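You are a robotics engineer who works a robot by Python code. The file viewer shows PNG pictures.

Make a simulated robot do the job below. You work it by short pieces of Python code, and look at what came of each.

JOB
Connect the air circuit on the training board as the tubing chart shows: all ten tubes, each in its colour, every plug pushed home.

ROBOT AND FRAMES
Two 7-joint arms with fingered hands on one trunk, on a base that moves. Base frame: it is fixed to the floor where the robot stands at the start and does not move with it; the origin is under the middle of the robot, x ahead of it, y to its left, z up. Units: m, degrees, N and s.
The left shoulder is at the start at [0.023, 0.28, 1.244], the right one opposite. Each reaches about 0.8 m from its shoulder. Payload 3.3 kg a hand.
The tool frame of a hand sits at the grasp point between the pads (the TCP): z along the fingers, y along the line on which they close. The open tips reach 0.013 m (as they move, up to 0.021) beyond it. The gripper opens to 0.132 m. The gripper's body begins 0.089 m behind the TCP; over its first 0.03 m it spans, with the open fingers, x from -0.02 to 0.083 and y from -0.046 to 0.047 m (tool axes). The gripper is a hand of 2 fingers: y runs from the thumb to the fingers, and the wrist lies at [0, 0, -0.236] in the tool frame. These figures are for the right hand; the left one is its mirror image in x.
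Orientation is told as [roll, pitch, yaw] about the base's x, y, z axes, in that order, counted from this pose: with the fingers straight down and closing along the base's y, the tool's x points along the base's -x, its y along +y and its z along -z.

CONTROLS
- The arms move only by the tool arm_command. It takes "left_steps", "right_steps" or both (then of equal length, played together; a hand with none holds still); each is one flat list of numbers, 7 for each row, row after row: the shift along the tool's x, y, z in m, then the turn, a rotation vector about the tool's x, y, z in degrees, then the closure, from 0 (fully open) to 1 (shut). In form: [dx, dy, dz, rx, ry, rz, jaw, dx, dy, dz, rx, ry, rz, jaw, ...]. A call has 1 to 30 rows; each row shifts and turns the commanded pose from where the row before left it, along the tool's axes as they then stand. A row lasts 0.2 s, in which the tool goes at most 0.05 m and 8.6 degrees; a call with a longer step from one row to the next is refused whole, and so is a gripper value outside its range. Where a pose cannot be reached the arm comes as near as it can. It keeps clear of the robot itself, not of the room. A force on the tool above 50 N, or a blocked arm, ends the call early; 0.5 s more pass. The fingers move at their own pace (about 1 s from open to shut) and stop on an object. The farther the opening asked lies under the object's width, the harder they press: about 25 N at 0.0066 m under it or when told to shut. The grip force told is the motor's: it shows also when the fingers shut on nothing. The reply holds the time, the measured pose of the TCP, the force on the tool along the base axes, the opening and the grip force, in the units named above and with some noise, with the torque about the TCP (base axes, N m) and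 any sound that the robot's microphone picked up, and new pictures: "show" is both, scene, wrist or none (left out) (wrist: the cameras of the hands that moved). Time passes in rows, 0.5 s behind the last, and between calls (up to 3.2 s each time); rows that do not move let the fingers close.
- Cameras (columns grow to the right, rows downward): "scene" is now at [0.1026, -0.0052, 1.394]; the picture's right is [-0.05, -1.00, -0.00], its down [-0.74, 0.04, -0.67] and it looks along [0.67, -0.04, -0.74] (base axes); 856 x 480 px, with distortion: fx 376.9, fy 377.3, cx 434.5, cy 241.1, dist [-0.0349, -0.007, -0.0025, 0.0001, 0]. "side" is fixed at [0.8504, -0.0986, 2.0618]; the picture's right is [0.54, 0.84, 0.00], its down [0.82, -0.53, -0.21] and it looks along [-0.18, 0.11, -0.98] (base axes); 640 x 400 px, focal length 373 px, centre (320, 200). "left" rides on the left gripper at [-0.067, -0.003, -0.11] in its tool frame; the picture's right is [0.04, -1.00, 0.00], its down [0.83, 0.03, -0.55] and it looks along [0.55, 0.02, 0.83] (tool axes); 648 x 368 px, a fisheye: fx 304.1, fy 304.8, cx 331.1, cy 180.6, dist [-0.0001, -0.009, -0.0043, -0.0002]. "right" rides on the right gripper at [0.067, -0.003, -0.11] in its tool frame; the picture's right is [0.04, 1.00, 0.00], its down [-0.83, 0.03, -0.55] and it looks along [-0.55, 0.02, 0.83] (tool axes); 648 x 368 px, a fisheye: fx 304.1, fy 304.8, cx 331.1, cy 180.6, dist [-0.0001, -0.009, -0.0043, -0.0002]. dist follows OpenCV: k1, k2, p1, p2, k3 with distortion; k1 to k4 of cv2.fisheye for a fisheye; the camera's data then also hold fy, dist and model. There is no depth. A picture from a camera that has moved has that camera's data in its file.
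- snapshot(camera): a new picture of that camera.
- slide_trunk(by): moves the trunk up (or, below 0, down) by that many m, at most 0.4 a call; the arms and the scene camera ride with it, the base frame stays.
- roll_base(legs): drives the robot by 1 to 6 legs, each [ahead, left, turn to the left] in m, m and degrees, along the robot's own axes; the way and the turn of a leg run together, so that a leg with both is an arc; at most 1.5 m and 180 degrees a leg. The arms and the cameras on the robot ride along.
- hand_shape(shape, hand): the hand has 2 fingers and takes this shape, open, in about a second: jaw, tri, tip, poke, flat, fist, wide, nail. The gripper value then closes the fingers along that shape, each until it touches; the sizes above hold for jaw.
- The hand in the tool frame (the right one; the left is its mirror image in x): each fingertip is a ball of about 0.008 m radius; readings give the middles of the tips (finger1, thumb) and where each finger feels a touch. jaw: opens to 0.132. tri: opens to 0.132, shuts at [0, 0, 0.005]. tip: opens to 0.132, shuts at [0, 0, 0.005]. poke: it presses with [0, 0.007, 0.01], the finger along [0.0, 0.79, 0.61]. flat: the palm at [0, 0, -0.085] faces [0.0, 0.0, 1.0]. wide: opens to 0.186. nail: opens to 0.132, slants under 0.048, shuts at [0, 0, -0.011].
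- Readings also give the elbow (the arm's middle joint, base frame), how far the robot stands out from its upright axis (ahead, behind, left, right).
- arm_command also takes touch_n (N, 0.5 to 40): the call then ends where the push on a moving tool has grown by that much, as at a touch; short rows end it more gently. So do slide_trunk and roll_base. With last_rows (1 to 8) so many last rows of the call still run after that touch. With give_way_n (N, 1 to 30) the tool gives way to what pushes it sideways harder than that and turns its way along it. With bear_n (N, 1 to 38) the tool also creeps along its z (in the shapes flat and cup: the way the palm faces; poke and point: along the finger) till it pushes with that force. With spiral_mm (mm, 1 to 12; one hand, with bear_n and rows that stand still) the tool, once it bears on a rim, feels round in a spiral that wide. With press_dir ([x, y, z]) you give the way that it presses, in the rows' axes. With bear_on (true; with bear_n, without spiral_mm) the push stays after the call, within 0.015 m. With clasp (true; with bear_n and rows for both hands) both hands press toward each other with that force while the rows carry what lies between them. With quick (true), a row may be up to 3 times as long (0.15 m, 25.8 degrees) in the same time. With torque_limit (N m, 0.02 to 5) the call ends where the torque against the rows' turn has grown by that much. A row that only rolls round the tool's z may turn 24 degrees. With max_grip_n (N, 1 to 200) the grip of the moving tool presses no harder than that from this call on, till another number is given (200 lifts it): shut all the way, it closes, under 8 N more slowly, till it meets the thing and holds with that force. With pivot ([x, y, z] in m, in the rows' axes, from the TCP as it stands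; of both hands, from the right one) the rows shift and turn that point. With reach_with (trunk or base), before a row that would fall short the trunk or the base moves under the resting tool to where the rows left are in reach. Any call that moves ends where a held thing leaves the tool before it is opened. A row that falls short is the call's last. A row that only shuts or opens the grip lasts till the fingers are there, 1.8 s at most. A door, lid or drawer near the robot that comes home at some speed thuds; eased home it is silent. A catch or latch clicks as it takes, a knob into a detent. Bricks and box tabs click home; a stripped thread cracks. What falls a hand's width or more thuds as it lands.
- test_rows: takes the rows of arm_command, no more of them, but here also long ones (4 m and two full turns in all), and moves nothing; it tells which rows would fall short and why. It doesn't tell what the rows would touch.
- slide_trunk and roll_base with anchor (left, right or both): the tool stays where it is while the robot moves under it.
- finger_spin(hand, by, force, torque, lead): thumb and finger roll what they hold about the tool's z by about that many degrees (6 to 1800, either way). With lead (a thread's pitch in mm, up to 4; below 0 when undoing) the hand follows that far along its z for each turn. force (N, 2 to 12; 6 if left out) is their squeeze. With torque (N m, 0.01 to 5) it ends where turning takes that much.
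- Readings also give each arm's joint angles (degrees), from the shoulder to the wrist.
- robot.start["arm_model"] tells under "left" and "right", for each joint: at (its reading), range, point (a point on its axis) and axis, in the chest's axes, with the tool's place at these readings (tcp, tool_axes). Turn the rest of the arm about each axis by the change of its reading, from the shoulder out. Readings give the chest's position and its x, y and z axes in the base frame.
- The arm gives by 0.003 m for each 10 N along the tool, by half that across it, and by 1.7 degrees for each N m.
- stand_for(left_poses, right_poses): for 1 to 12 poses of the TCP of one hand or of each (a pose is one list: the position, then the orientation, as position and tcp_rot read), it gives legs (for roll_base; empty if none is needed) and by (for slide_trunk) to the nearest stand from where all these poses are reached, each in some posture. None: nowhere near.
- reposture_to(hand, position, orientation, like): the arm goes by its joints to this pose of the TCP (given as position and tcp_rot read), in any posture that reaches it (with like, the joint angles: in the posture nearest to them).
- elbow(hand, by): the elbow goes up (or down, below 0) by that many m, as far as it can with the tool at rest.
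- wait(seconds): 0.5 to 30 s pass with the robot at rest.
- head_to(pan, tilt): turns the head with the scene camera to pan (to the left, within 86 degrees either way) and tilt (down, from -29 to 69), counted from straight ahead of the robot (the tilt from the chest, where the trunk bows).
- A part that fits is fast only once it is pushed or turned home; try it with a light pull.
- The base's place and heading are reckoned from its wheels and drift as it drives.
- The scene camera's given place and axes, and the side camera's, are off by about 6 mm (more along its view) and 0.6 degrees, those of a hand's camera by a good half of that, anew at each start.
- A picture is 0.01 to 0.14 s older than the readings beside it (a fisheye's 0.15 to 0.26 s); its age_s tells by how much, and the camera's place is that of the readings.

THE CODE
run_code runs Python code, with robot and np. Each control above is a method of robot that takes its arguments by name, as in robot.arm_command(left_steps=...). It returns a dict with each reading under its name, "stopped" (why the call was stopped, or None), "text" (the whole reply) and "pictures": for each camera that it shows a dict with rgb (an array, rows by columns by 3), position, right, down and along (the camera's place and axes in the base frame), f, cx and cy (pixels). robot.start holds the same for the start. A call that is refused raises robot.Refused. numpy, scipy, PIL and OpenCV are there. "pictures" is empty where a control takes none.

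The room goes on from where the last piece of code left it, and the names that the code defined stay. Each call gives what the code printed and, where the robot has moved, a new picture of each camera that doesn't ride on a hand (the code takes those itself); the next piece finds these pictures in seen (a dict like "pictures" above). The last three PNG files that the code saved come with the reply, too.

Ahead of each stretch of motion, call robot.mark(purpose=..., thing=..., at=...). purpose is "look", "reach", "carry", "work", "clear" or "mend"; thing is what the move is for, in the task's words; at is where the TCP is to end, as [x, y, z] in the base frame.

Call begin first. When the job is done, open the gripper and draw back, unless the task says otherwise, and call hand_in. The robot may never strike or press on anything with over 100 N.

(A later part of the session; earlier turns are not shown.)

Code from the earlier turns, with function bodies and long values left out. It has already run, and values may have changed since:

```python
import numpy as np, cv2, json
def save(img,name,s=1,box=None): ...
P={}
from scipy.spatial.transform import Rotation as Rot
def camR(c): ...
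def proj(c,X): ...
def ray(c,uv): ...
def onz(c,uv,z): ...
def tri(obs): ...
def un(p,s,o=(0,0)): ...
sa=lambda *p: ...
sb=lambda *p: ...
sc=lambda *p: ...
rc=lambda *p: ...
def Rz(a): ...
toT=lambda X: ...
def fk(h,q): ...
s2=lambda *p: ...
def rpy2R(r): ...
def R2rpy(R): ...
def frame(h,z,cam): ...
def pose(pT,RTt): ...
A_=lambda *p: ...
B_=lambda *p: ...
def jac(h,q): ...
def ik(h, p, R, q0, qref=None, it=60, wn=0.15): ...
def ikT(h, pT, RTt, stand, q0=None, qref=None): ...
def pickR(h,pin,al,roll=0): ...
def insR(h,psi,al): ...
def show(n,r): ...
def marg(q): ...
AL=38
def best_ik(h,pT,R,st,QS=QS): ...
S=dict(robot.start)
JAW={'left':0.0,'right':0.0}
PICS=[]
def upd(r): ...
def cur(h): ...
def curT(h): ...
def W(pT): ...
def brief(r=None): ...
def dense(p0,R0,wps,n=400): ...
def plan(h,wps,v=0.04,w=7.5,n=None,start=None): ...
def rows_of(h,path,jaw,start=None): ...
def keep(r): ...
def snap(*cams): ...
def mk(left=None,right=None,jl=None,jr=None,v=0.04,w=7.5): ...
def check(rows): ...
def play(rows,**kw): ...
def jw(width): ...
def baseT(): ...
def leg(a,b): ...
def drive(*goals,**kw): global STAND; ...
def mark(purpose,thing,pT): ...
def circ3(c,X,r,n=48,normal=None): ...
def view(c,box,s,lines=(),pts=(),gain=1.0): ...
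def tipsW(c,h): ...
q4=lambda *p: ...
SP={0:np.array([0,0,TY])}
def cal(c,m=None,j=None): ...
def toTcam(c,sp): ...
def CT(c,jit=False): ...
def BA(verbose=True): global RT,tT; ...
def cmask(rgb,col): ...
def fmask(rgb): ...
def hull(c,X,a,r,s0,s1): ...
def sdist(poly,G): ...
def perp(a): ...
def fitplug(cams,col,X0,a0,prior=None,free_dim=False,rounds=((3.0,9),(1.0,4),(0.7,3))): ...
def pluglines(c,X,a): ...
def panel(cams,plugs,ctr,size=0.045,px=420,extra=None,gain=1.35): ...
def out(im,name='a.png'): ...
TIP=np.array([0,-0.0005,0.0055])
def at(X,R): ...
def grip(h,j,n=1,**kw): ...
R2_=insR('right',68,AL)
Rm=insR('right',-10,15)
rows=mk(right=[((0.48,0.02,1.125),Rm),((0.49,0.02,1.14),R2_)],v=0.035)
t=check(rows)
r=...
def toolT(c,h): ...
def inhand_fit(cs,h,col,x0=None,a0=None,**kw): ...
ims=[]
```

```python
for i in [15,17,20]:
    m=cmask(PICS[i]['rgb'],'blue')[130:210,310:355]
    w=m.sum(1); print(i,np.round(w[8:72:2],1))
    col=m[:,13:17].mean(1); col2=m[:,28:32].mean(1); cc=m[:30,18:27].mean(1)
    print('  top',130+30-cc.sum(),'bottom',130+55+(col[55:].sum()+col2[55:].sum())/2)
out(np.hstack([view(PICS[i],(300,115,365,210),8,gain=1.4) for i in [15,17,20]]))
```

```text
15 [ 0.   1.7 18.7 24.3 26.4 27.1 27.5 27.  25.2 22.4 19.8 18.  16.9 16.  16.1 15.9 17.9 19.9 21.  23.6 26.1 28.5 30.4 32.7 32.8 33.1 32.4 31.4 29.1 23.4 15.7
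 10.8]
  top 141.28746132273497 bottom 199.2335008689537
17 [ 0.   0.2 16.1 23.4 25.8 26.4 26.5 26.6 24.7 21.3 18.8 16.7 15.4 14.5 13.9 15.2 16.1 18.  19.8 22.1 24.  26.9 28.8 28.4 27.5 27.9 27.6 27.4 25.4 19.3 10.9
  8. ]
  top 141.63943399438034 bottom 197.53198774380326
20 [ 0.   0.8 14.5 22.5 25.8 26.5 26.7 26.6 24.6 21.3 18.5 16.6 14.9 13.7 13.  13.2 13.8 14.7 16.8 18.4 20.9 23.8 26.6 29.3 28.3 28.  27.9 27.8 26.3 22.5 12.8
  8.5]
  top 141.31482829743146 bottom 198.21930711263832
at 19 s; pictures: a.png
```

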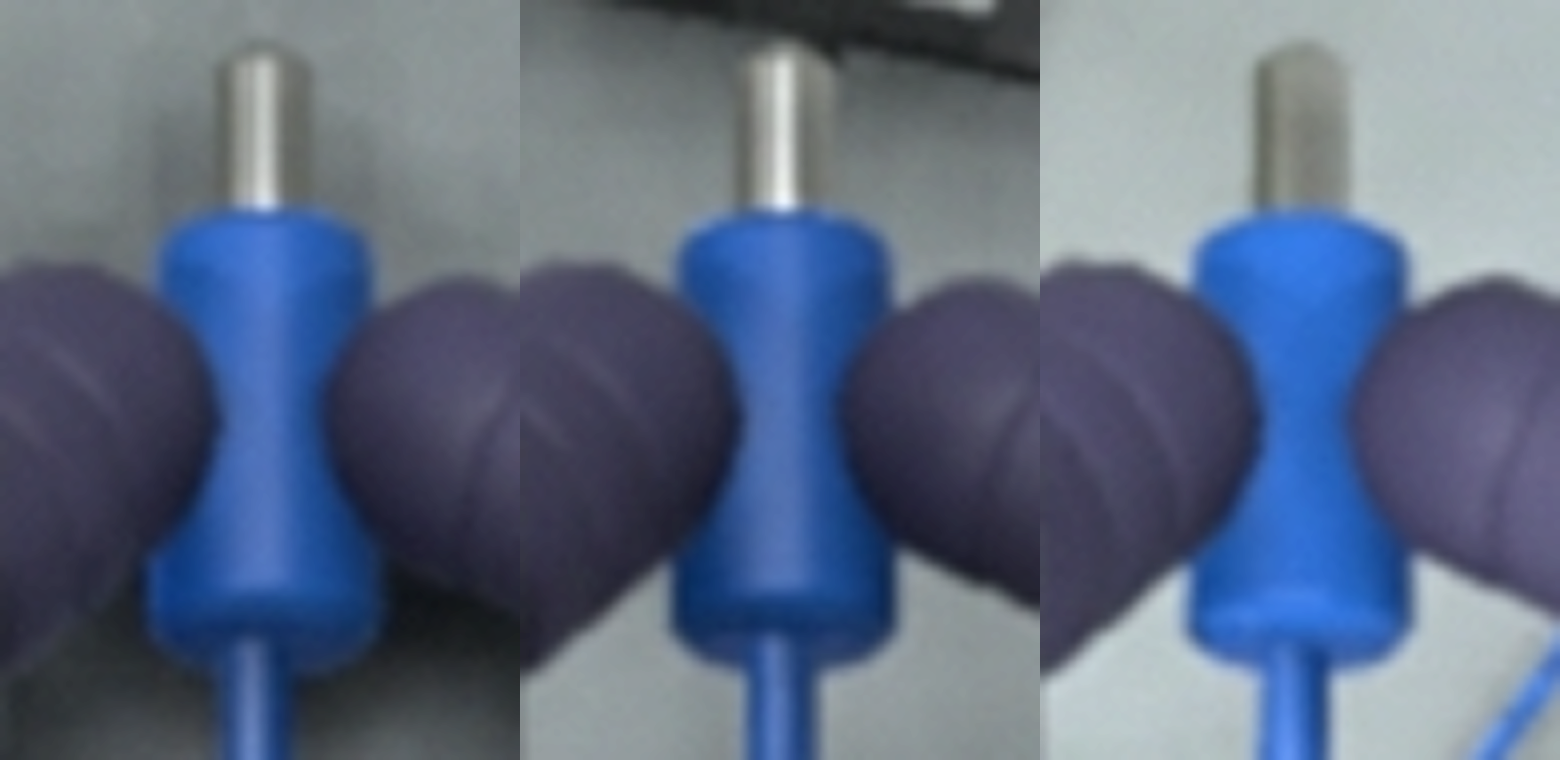

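```python
def upd(r):
    if 'time' in r:
        for h in('left','right'):
            S.pop(h+'_touch',None); S.pop(h+'_mean force',None)
    for k,v in r.items():
        if k not in('pictures',): S[k]=v
    return r
def cmask(rgb,col):
    f=rgb.astype(float); R,G,B=f[...,0],f[...,1],f[...,2]; s=f.sum(-1)/3+25
    if col=='blue': x=np.minimum(B-R,2.6*(G-R)+12)/s; lo,hi=0.20,0.75
    elif col=='red': x=(R-np.maximum(G,B))/s; lo,hi=0.12,0.72
    else: x=(np.minimum(R,G)-B)/s; lo,hi=0.15,0.68
    return np.clip((x-lo)/(hi-lo),0,1)
cs=[CT(P[c]) for c in('scene','right','left','side')]
f1=tri([(cs[0],un((678,612),3,(250,60))),(cs[1],un((670,121),2)),(cs[2],un((688,282),2))]); t1=tri([(cs[0],un((698,645),3,(250,60))),(cs[1],un((670,90),2)),(cs[2],un((654,284),2))])
f2=tri([(cs[0],un((845,648),3,(250,60))),(cs[1],un((545,47),2)),(cs[2],un((614,328),2))]); t2=tri([(cs[0],un((831,683),3,(250,60))),(cs[1],un((573,24),2)),(cs[2],un((591,317),2))])
print(f1,t1,f2,t2,sep='\n')
ims=[];FP=[]
for f,t in((f1,t1),(f2,t2)):
    X,a=fitplug(cs[:3],'blue',f[0],t[0]-f[0],rounds=((1.0,4),(0.7,3))); print(X,a); FP.append((X,a)); ims.append(panel(cs[:3],[(X,a)],X,0.045,460))
out(ims)
```

```text
(array([0.6059, 0.0688, 0.8585]), [array([-0.6,  0.5]), array([-0.7,  0.3]), array([-0.1,  0.3])])
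(array([0.5823, 0.0598, 0.8582]), [array([-0.7, -0.1]), array([-0.9,  0.4]), array([-0.8, -0.2])])
(array([ 0.5743, -0.0261,  0.8604]), [array([-0.8, -0.1]), array([-1. ,  0.4]), array([-0.6, -0.1])])
(array([ 0.5527, -0.0135,  0.8579]), [array([-0.8, -0.6]), array([-0.7, -0.9]), array([-0.2,  0. ])])
[0.6058 0.0692 0.8581] [-0.9365 -0.3496  0.0292]
[ 0.572  -0.0253  0.8602] [-0.891   0.4337 -0.1341]
at 19 s; pictures: a.png
```

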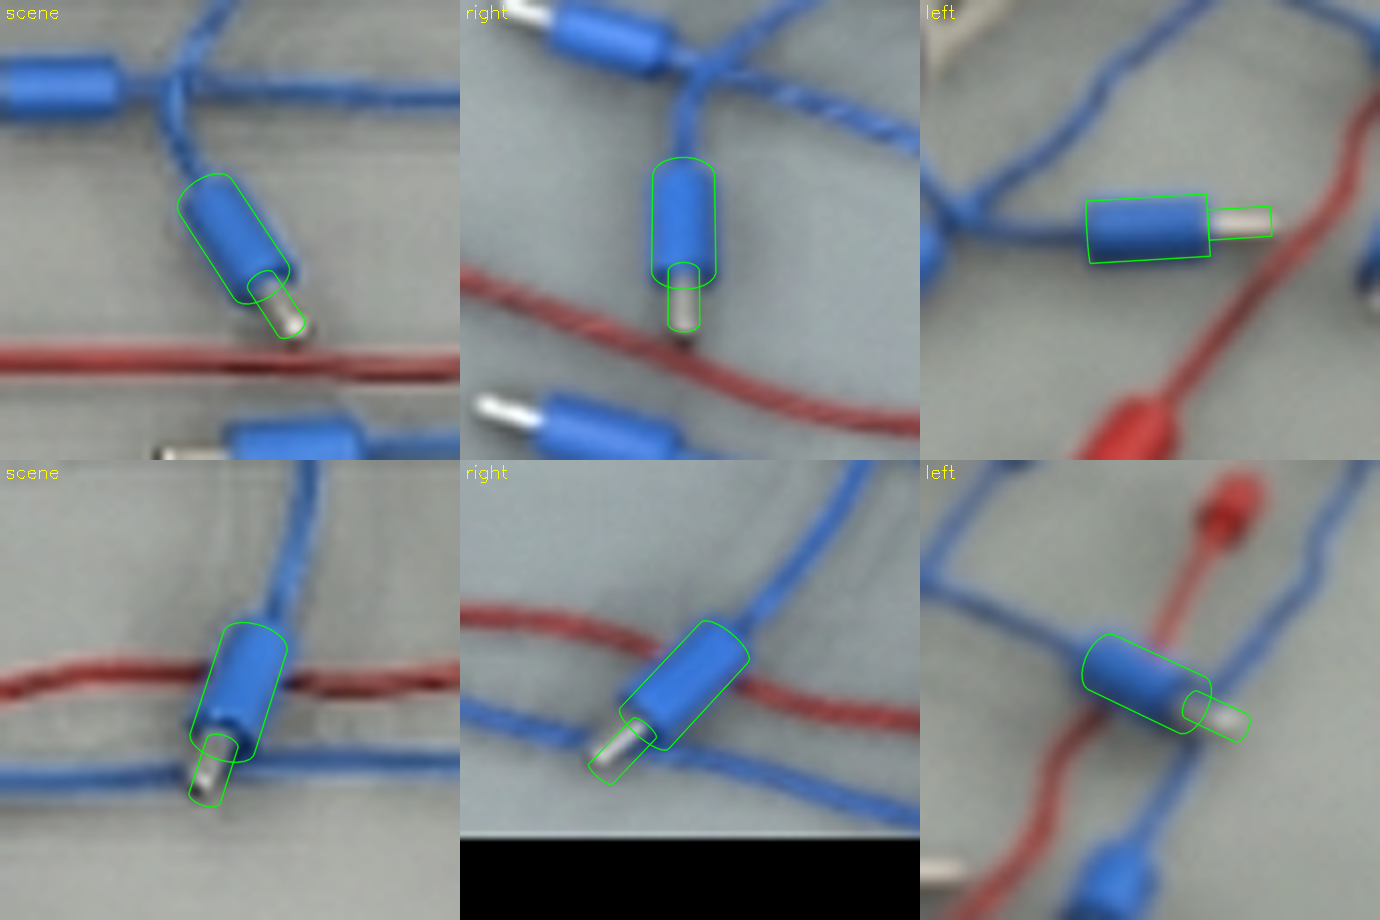

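```python
Xp,ap=FP[0]; ap=ap*[1,1,0]; ap/=np.linalg.norm(ap)
Rp=pickR('right',ap,90)
rows=mk(right=[(at(Xp+[-0.03,-0.01,0.13],Rp),Rp),(at(Xp+[0,0,0.03],Rp),Rp)],jr=[0.95,jw(0.028),jw(0.028)]); t=check(rows)
if 'every row' in t['text']:
    mark('mend','fallen blue tube',at(Xp,Rp))
    r=play(rows); brief()
    snap('left','right','scene')
    cs=[CT(P[c]) for c in('right','left','scene')]
    X,a=fitplug(cs,'blue',Xp,ap,prior=lambda X,a:[a[2]/0.02]); print(X,a)
    out(panel(cs,[(X,a)],X,0.05,500))
```

```text
9 rows: right hand would fall short: row 8, 9 (row 8: joint 3 at its end (1 is at the shoulder); short by 0.03 m and 0.0 degrees; another posture of the arm reaches the last pose; with reach_with the robot looks for a place from which the rows are in reach)
right fingertips at the last pose, as now bent (base frame): [[0.606, -0.059, 0.889], [0.607, -0.069, 0.89]]
at 19 s; pictures: scene, side
```

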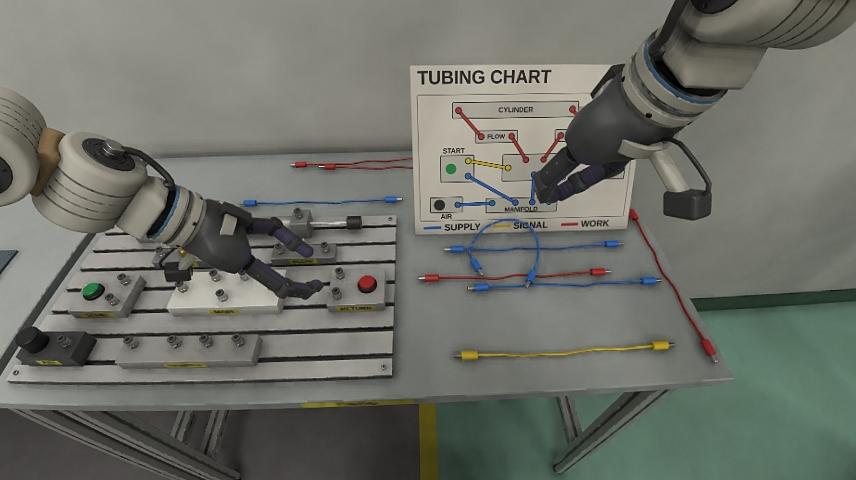

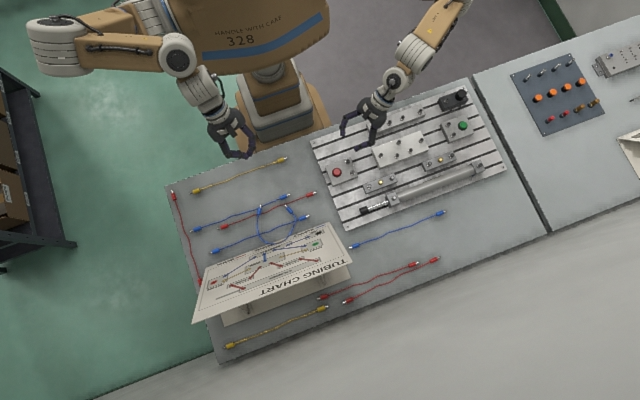

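```python
Rp=pickR('right',ap,104)
t=check(mk(right=[(at(Xp+[-0.03,-0.01,0.13],Rp),Rp),(at(Xp+[0,0,-0.003],Rp),Rp)]))
rows=mk(right=[(at(Xp+[-0.03,-0.01,0.13],Rp),Rp),(at(Xp+[0,0,0.025],Rp),Rp)],jr=[0.95,jw(0.028),jw(0.028)])
if 'every row' in t['text']:
    mark('mend','fallen blue tube',at(Xp,Rp))
    r=play(rows); brief()
    snap('left','right','scene')
    cs=[CT(P[c]) for c in('right','left','scene')]
    X,a=fitplug(cs,'blue',Xp,ap,prior=lambda X,a:[a[2]/0.02]); print(X,a)
    out(panel(cs,[(X,a)],X,0.05,500))
```

```text
10 rows: every row is in reach
right fingertips at the last pose, as now bent (base frame): [[0.606, -0.059, 0.856], [0.607, -0.069, 0.857]]
t 21.3 stopped: None
left T [0.4988 0.3162 0.9992] z [ 0.21 -0.58 -0.79] F [-1.1, 0.6, -0.6] w 0.0445 g 0.1 q [ 93  49 -93 112 -50   5  -5]
right T [0.6046 0.07   0.8862] z [ 0.22  0.09 -0.97] F [0.7, -0.7, -0.4] w 0.0269 g 0.1 q [  98    0 -127   63  -50   12   49]
[0.6043 0.0694 0.8592] [-0.9321 -0.362   0.0096]
at 21 s; pictures: scene, side, a.png
```

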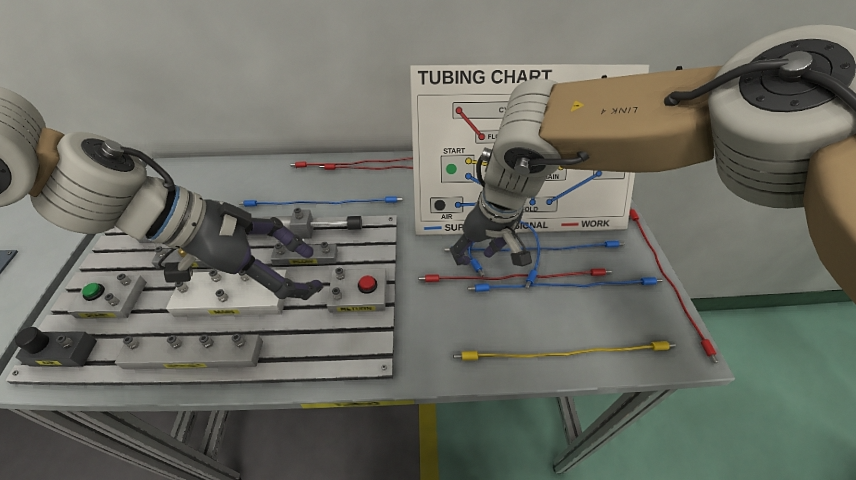

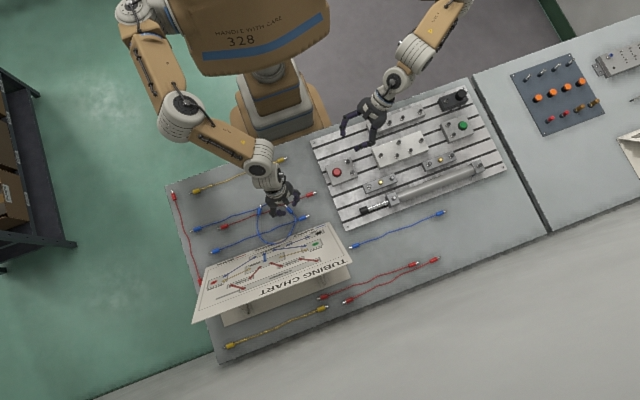

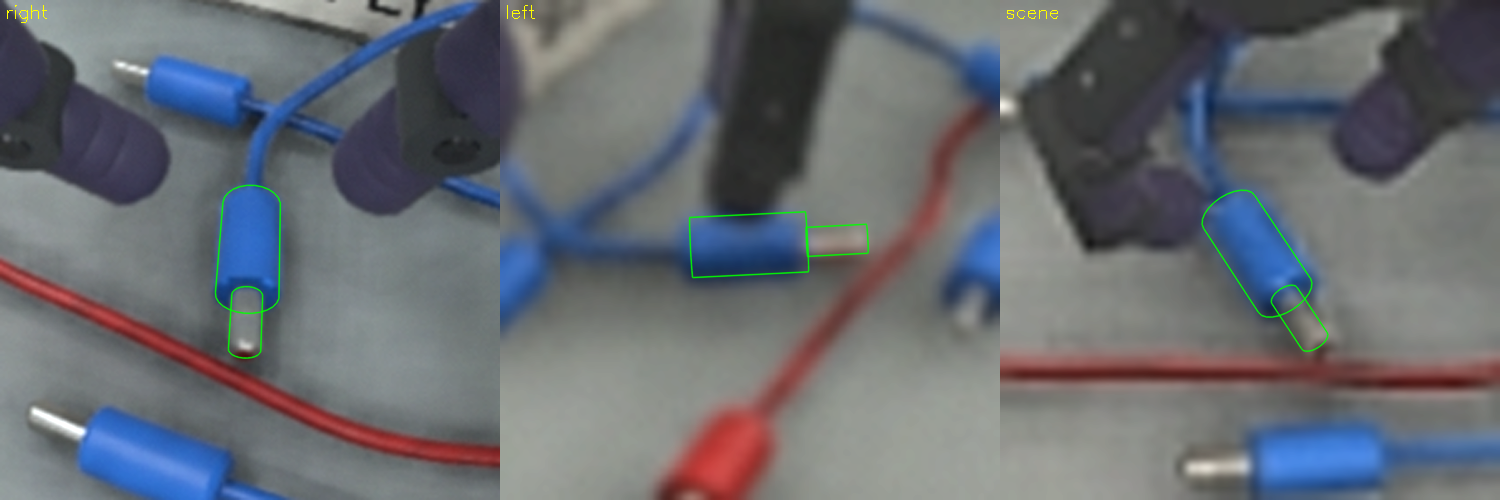

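```python
def gap(c):
    # least distance between the two purple pads in the hand's own camera, in px
    f=cv2.GaussianBlur(c['rgb'].astype(np.float32),(0,0),0.6); return cmask(f,COL)[150:180,305:360].sum(1).min()
def downT(h): return [float(x) for x in curT(h)[1].T@np.array([0,0,-1.])]
def hs(h): print(h,'t',S['time'],'w',S[h+'_grip_width'],'g',S[h+'_finger_force'],'tips',S[h+'_fingertips'],'touch',S.get(h+'_touch'),'F',S.get(h+'_mean force',S[h+'_contact_force']),'T',curT(h)[0])
COL='blue'
Xp=np.array([0.6055,0.0692,0.857])
r=play(mk(right=[(at(Xp+[0,0,-0.003],Rp),Rp)],v=0.005),touch_n=3); hs('right')
p,R=curT('right'); print('balls',p+np.array(S['right_fingertips'])@R.T)
snap('right','left'); im=[panel([CT(P['right']),CT(P['left'])],[],Xp,0.03,450)]
r=upd(robot.arm_command(right_steps=[0,0,0,0,0,0,1.0],bear_n=3,press_dir=downT('right'),max_grip_n=6)); JAW['right']=1.0; print(r['stopped']); hs('right')
snap('right','left'); print(gap(P['right'])); im.append(panel([CT(P['right']),CT(P['left'])],[],Xp,0.03,450))
p,R=curT('right')
r=play(mk(right=[(p+[0,0,0.02],R)],v=0.01)); hs('right'); snap('right','left'); print(gap(P['right'])); im.append(panel([CT(P['right']),CT(P['left'])],[],Xp+[0,0,0.02],0.03,450))
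upd(robot.wait(seconds=4)); hs('right'); snap('right','left'); print(gap(P['right'])); im.append(panel([CT(P['right']),CT(P['left'])],[],Xp+[0,0,0.02],0.03,450))
out([np.hstack(im[:2]),np.hstack(im[2:])])
```

```text
STOP stopped in row 7 (right hand): the force on the tool changed by as much as was asked; the commanded pose now lies on the row's line, as far along as the tool got
right t 23.3 w 0.0273 g 0.0 tips [[-0.0002, 0.0228, 0.0052], [-0.0005, -0.0234, 0.0051]] touch None F [-0.3, 0.1, -0.5] T [0.604  0.0678 0.8662]
balls [[0.5975 0.0897 0.8612]
 [0.6138 0.0464 0.8614]]
None
right t 25.1 w 0.0074 g 6.0 tips [[-0.0007, 0.0136, 0.0047], [0.0, -0.0095, 0.0056]] touch [[0.0012, 0.0081, 0.0069], [0.0012, -0.0048, 0.0065]] F [-0.5, -1.2, 3.0] T [0.6043 0.0679 0.8657]
18.723762130809277
right t 26.3 w 0.0073 g 6.0 tips [[-0.0007, 0.0136, 0.0047], [0.0, -0.0095, 0.0056]] touch [[-0.0004, 0.0073, 0.0071], [0.0014, -0.0037, 0.0072]] F [-0.5, -0.4, -0.5] T [0.6037 0.0687 0.8832]
18.670923238281745
right t 30.3 w 0.0073 g 5.6 tips [[-0.0007, 0.0136, 0.0047], [0.0, -0.0095, 0.0056]] touch [[0.0003, 0.0079, 0.0073], [0.0012, -0.0033, 0.0071]] F [0.14, -0.04, -0.02] T [0.6037 0.0686 0.8832]
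18.46261594010695
at 30 s; pictures: scene, side, a.png
```

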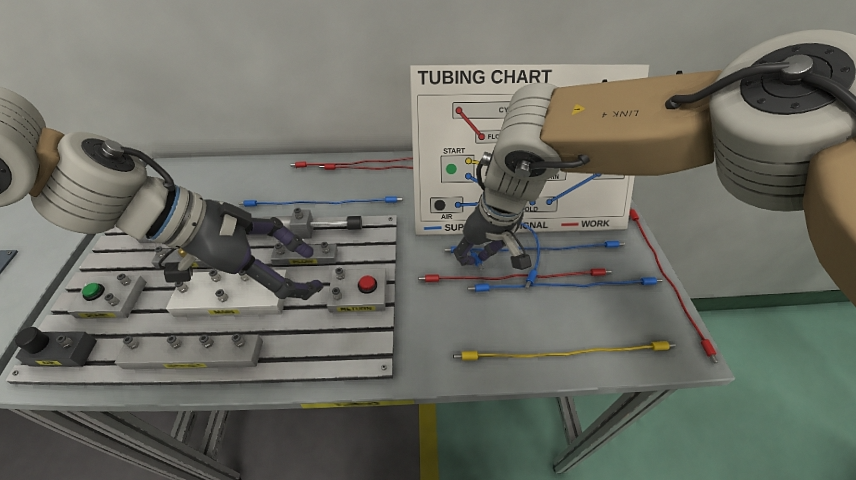

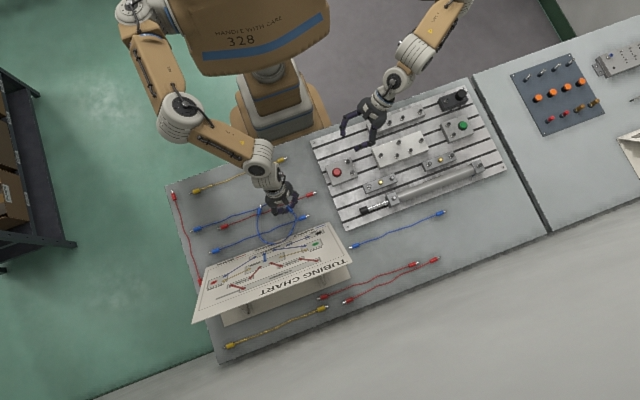

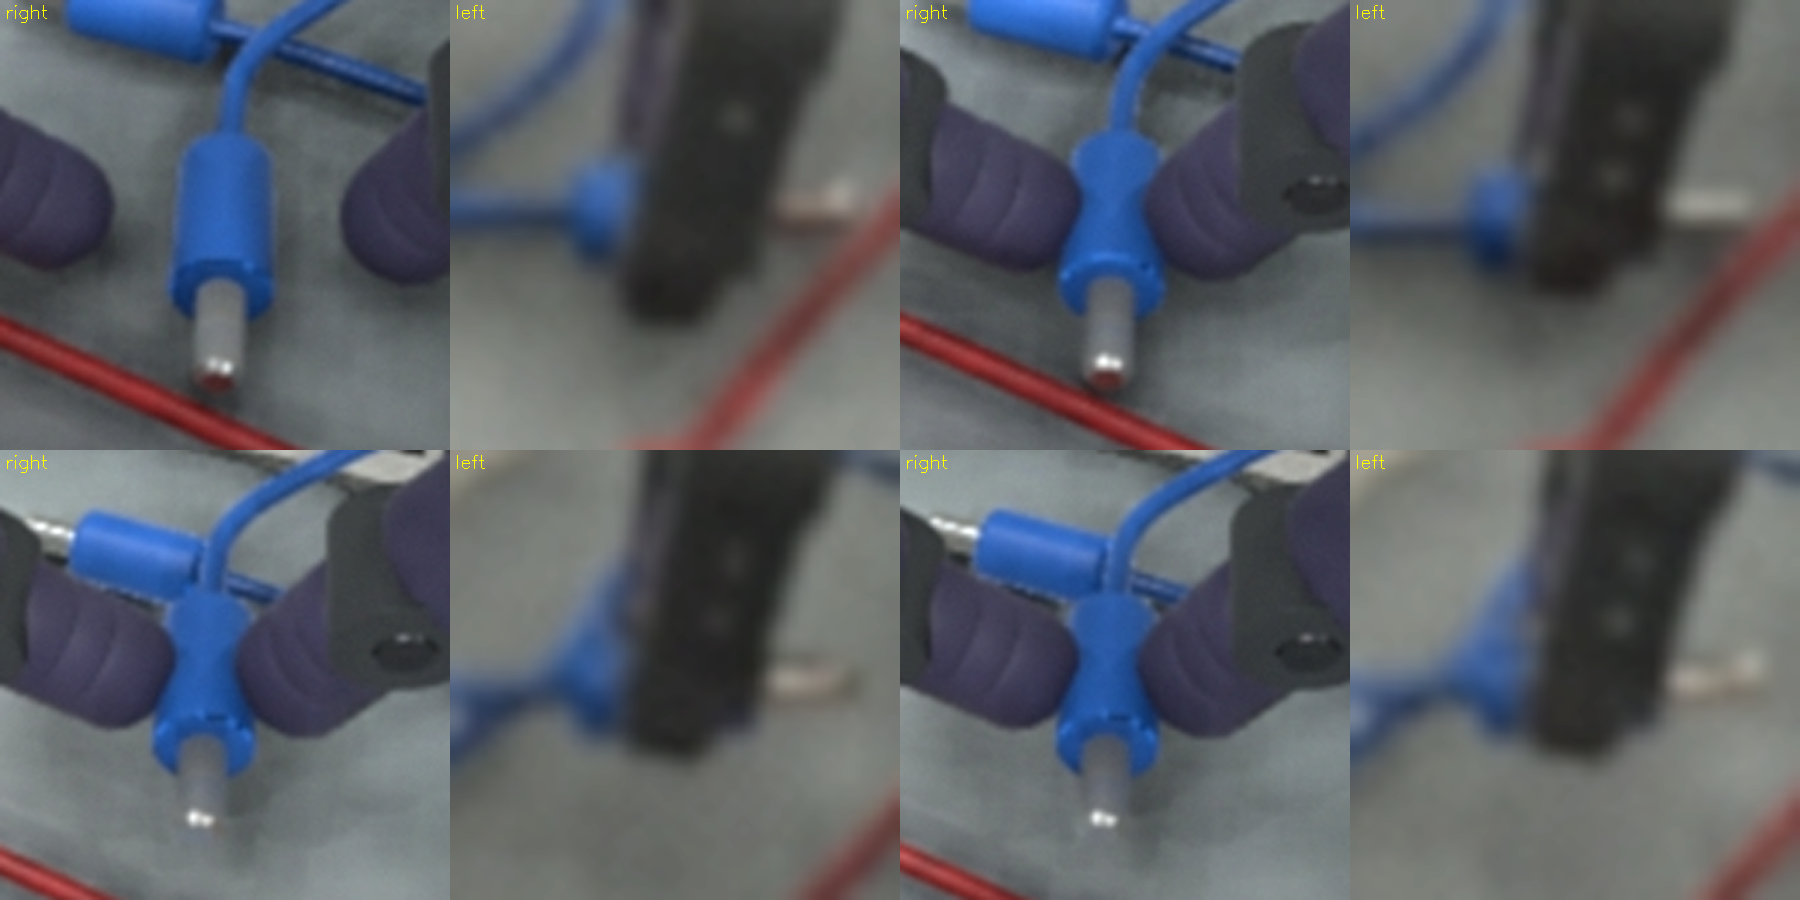

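```python
rows=mk(right=[((0.55,0.04,1.02),insR('right',30,18)),((0.47,0.01,1.175),insR('right',62,27))],v=0.03,w=6); t=check(rows)
if 'every row' in t['text']:
    mark('carry','blue tube',(0.47,0.01,1.175))
    r=play(rows); hs('right')
    snap('left','right','scene','side'); print(gap(P['right']))
    save(P['scene'],'a.png',3,(250,60,710,380)); save(P['left'],'b.png',2)
```

```text
13 rows: every row is in reach
right fingertips at the last pose, as now bent (base frame): [[0.455, -0.084, 1.172], [0.473, -0.099, 1.172]]
right t 33.4 w 0.0048 g 5.6 tips [[-0.0001, 0.008, 0.0036], [-0.0004, -0.0056, 0.0035]] touch None F [-0.8, 0.5, 1.1] T [0.4707 0.0086 1.1766]
0.0
at 35 s; pictures: scene, side, a.png, b.png
```

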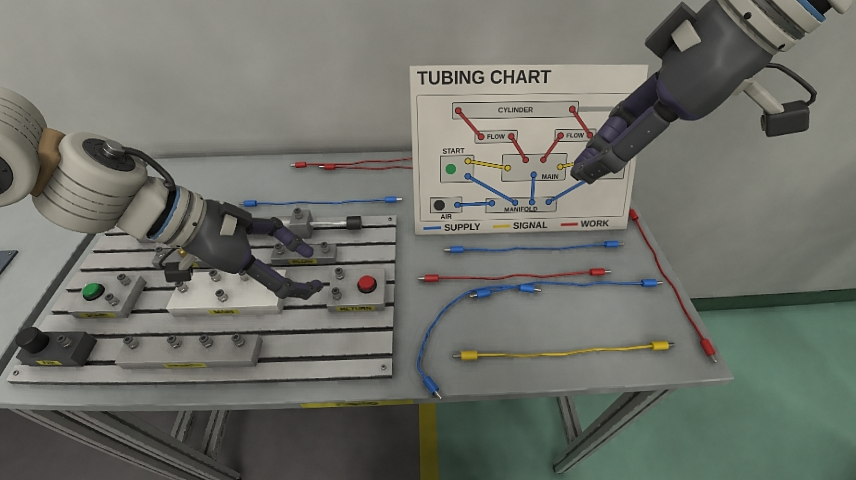

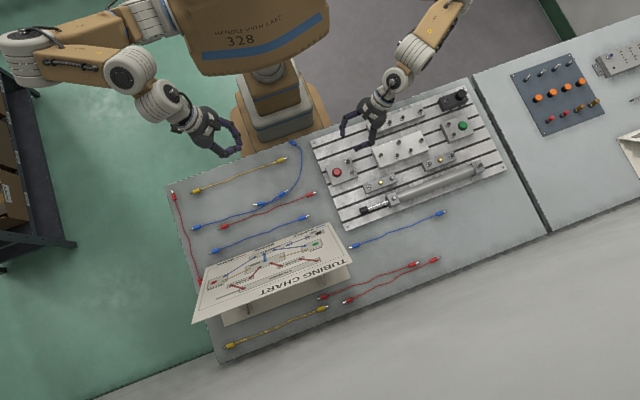

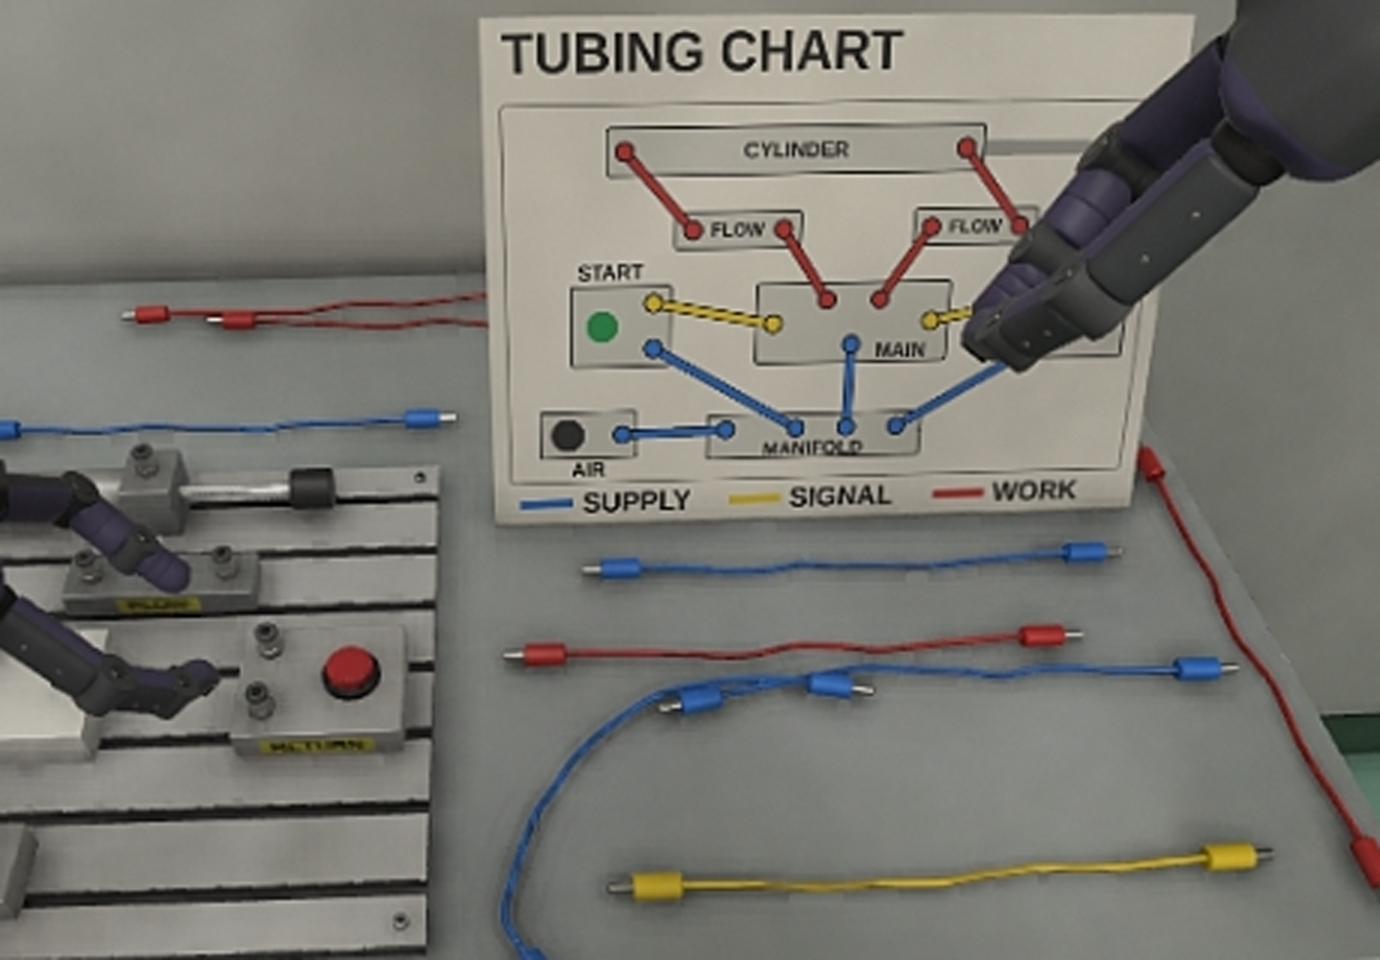

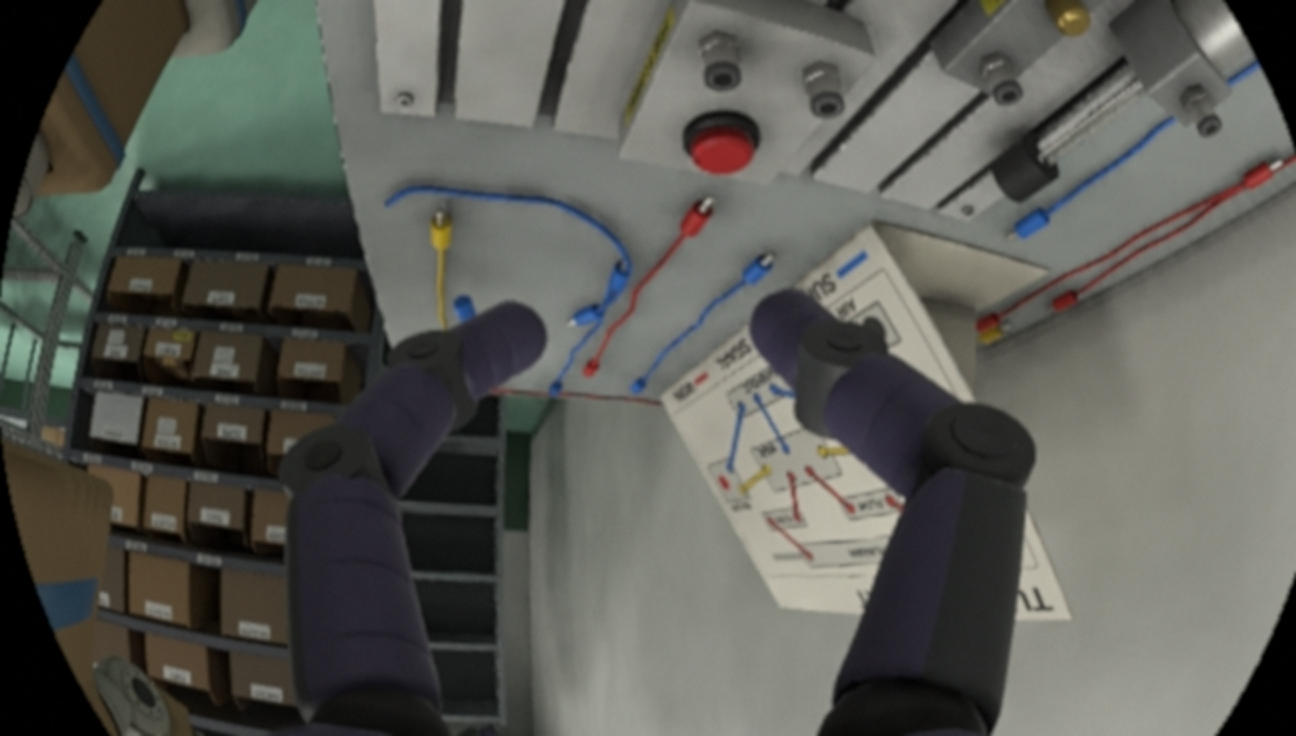

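```python
snap('left','right','scene','side')
cs=[CT(P[c]) for c in('scene','left','side')]
X0=onz(cs[0],np.array([432,386]),0.857); print(X0)
X,a=fitplug(cs,'blue',X0,(-0.85,-0.5,0),prior=lambda X,a:[a[2]/0.02,(X[2]-0.857)/0.0003]); print(X,a); FP=[(X,a)]
im=[panel(cs,[(X,a)],X,0.06,460)]
X0=onz(cs[0],un((828,686),3,(250,60)),0.857)
X,a=fitplug(cs,'blue',X0,(-0.2,-1,0),prior=lambda X,a:[a[2]/0.02,(X[2]-0.857)/0.0003]); print(X,a); FP.append((X,a))
im.append(panel(cs,[(X,a)],X,0.08,460)); out(im)
print('edge',onz(cs[0],np.array([440,399]),0.851))
```

```text
[0.3878 0.156  0.857 ]
[0.3894 0.1582 0.8591] [-0.8169 -0.5768 -0.0032]
[ 0.5524 -0.0153  0.8572] [-0.2056 -0.9786 -0.0004]
edge [0.3709 0.1454 0.851 ]
at 35 s; pictures: a.png
```

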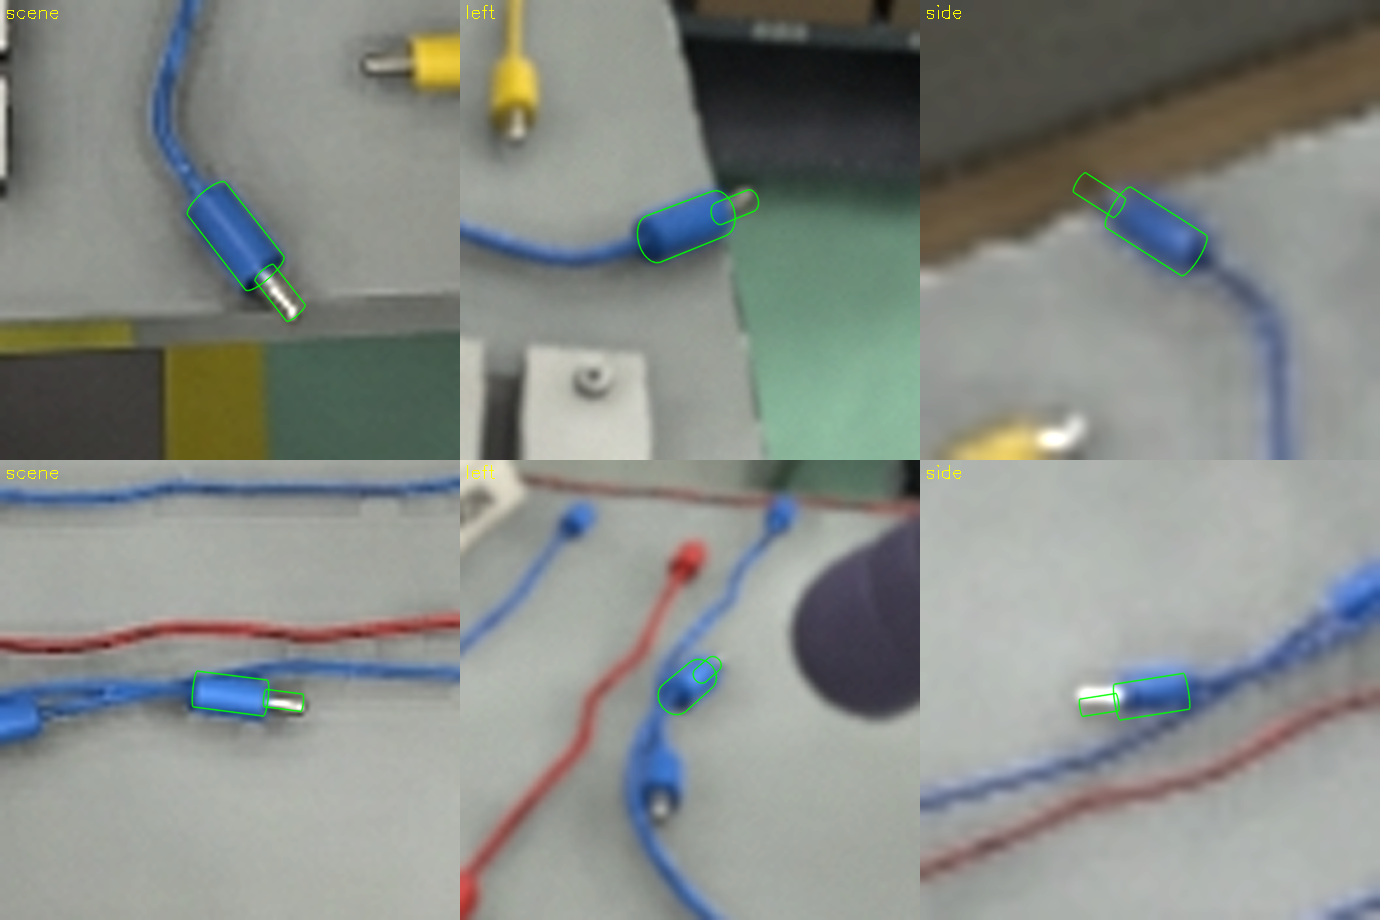

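```python
def shape(h,s):
    r=upd(robot.hand_shape(shape=s,hand=h)); JAW[h]=0.0; return r
Xp,ap=FP[0]; Xp=np.array([0.389,0.158,0.857]); ap=ap*[1,1,0]; ap/=np.linalg.norm(ap)
Rp=pickR('right',ap,90)
t=check(mk(right=[(Xp+[0.02,-0.03,0.15],Rp),(Xp+[0,0,-0.01],Rp)]))
if 'every row' in t['text']:
    mark('mend','fallen blue tube',Xp)
    shape('right','nail'); hs('right')
    rows=mk(right=[(Xp+[0.02,-0.03,0.15],Rp),(Xp+[0,0,0.022],Rp)],jr=[0.1,jw(0.026),jw(0.026)])
    r=play(rows); hs('right')
    snap('left','right','scene')
    cs=[CT(P[c]) for c in('right','left','scene')]
    out(panel(cs,[(Xp,ap)],Xp+[0,0,0.02],0.06,600))
```

```text
12 rows: every row is in reach
right fingertips at the last pose, as now bent (base frame): [[0.413, 0.076, 0.842], [0.417, 0.065, 0.842]]
right t 35.5 w 0.1251 g 0.1 tips [[0.0, 0.0669, 0.0078], [-0.0002, -0.0702, 0.0071]] touch None F [0.1, 0.1, -0.8] T [0.4707 0.0086 1.1769]
right t 38.3 w 0.0249 g 0.1 tips [[-0.0002, 0.0195, -0.0111], [0.0001, -0.022, -0.0106]] touch None F [0.6, 0.3, -0.4] T [0.3895 0.1579 0.8776]
at 38 s; pictures: scene, side, a.png
```

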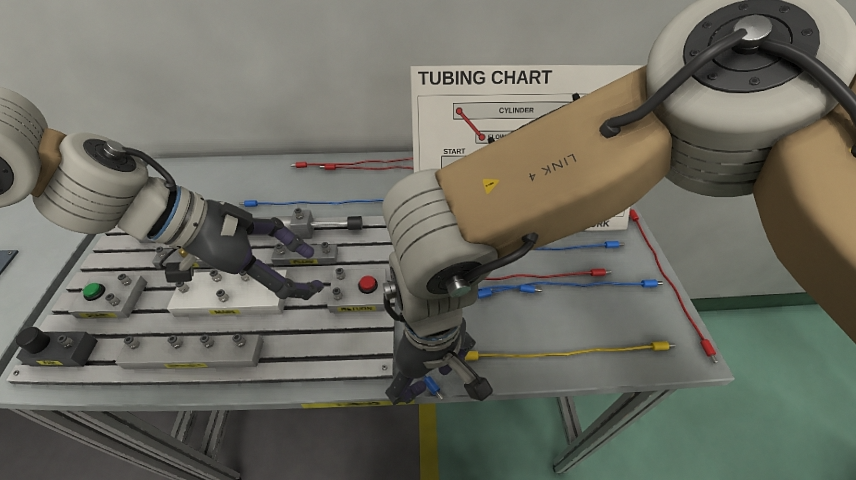

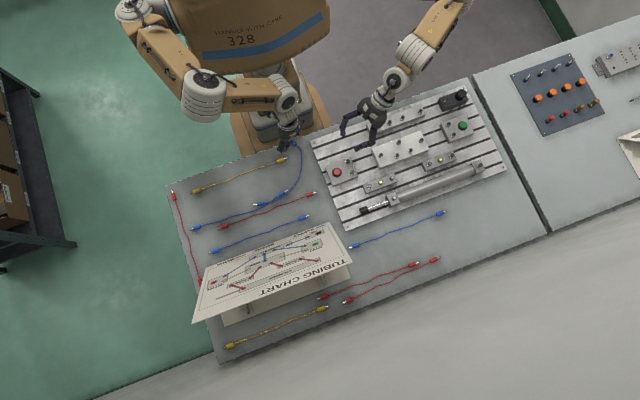

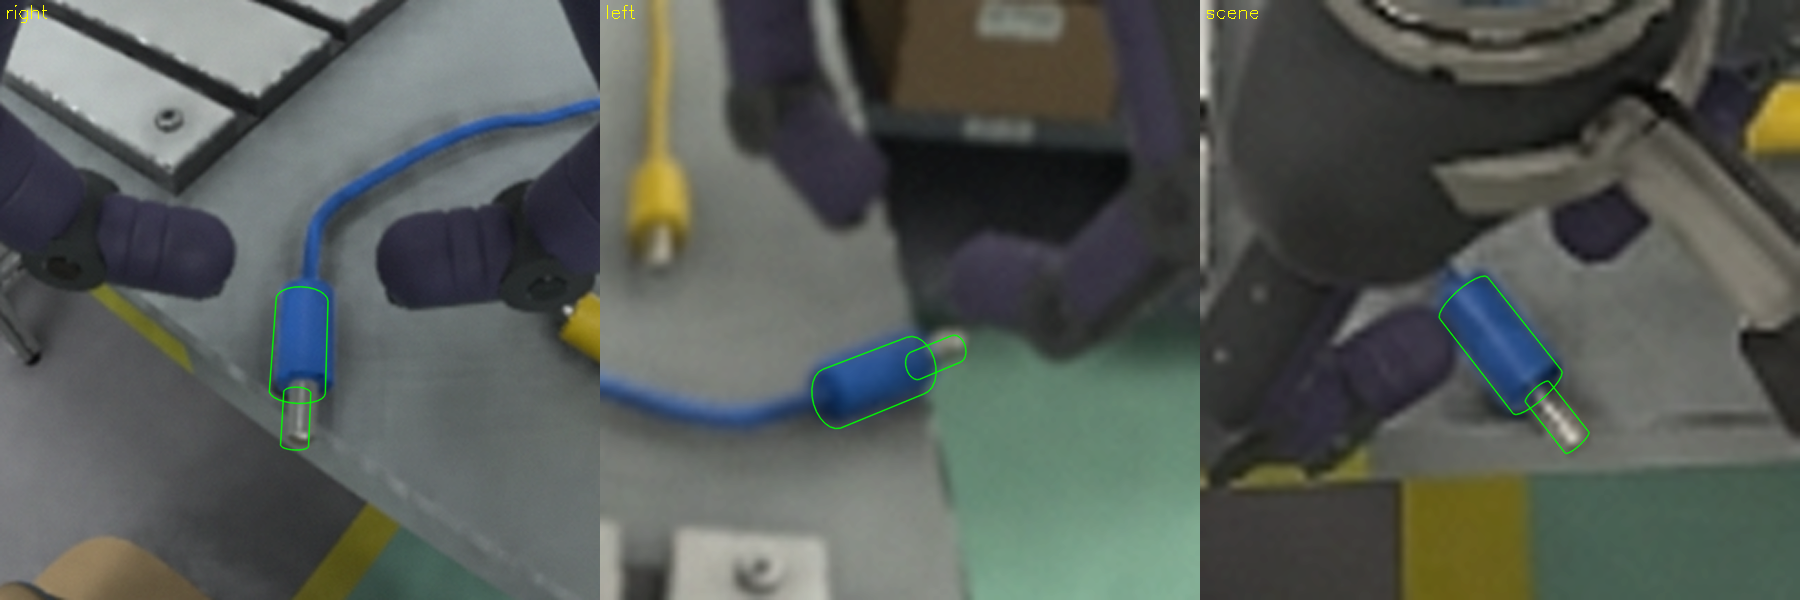

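```python
X,a=fitplug(cs,'blue',Xp,ap,prior=lambda X,a:[a[2]/0.02]); print(X,a)
TIPN=np.array([0,-0.0012,-0.011])
Xp=X.copy()
r=play(mk(right=[(Xp+[0,0,0.009]-Rp@TIPN,Rp)],v=0.015))
r=play(mk(right=[(Xp+[0,0,-0.006]-Rp@TIPN,Rp)],v=0.004),touch_n=3); hs('right')
p,R=curT('right'); print('balls',p+np.array(S['right_fingertips'])@R.T)
snap('right','left'); im=[panel([CT(P['right']),CT(P['left'])],[],Xp,0.035,450)]
r=upd(robot.arm_command(right_steps=[0,0,0,0,0,0,1.0],bear_n=3,max_grip_n=6)); JAW['right']=1.0; print(r['stopped']); hs('right')
snap('right','left'); im.append(panel([CT(P['right']),CT(P['left'])],[],Xp,0.035,450))
p,R=curT('right')
r=play(mk(right=[(p+[0.02,0,0.02],R)],v=0.008)); hs('right'); snap('right','left','scene'); im.append(panel([CT(P['right']),CT(P['left']),CT(P['scene'])],[],Xp+[0.02,0,0.02],0.035,600))
out([np.hstack(im[:2]),im[2]])
```

```text
[0.3914 0.1582 0.8572] [-0.8104 -0.5859 -0.0051]
STOP stopped in row 5 (right hand): the force on the tool changed by as much as was asked; the commanded pose now lies on the row's line, as far along as the tool got
right t 40.9 w 0.0258 g 0.1 tips [[-0.0005, 0.0209, -0.0119], [0.0001, -0.022, -0.0106]] touch [None, [-0.0004, -0.0215, -0.0035]] F [0.3, -0.8, 1.2] T [0.3913 0.1606 0.8471]
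balls [[0.3795 0.1779 0.859 ]
 [0.4039 0.1426 0.8577]]
None
right t 42.8 w 0.0095 g 6.5 tips [[-0.0005, 0.0113, -0.0117], [0.0002, -0.0139, -0.0121]] touch [[0.0001, 0.006, -0.0093], [-0.0004, -0.0087, -0.0105]] F [0.5, 0.5, 4.3] T [0.3913 0.1597 0.847 ]
right t 44.3 w 0.009 g 5.9 tips [[0.0, 0.011, -0.0122], [0.0002, -0.0139, -0.0121]] touch [[0.0004, 0.005, -0.0098], [-0.0001, -0.0079, -0.0107]] F [0.0, -0.3, -0.5] T [0.4125 0.1582 0.8662]
at 44 s; pictures: scene, side, a.png
```

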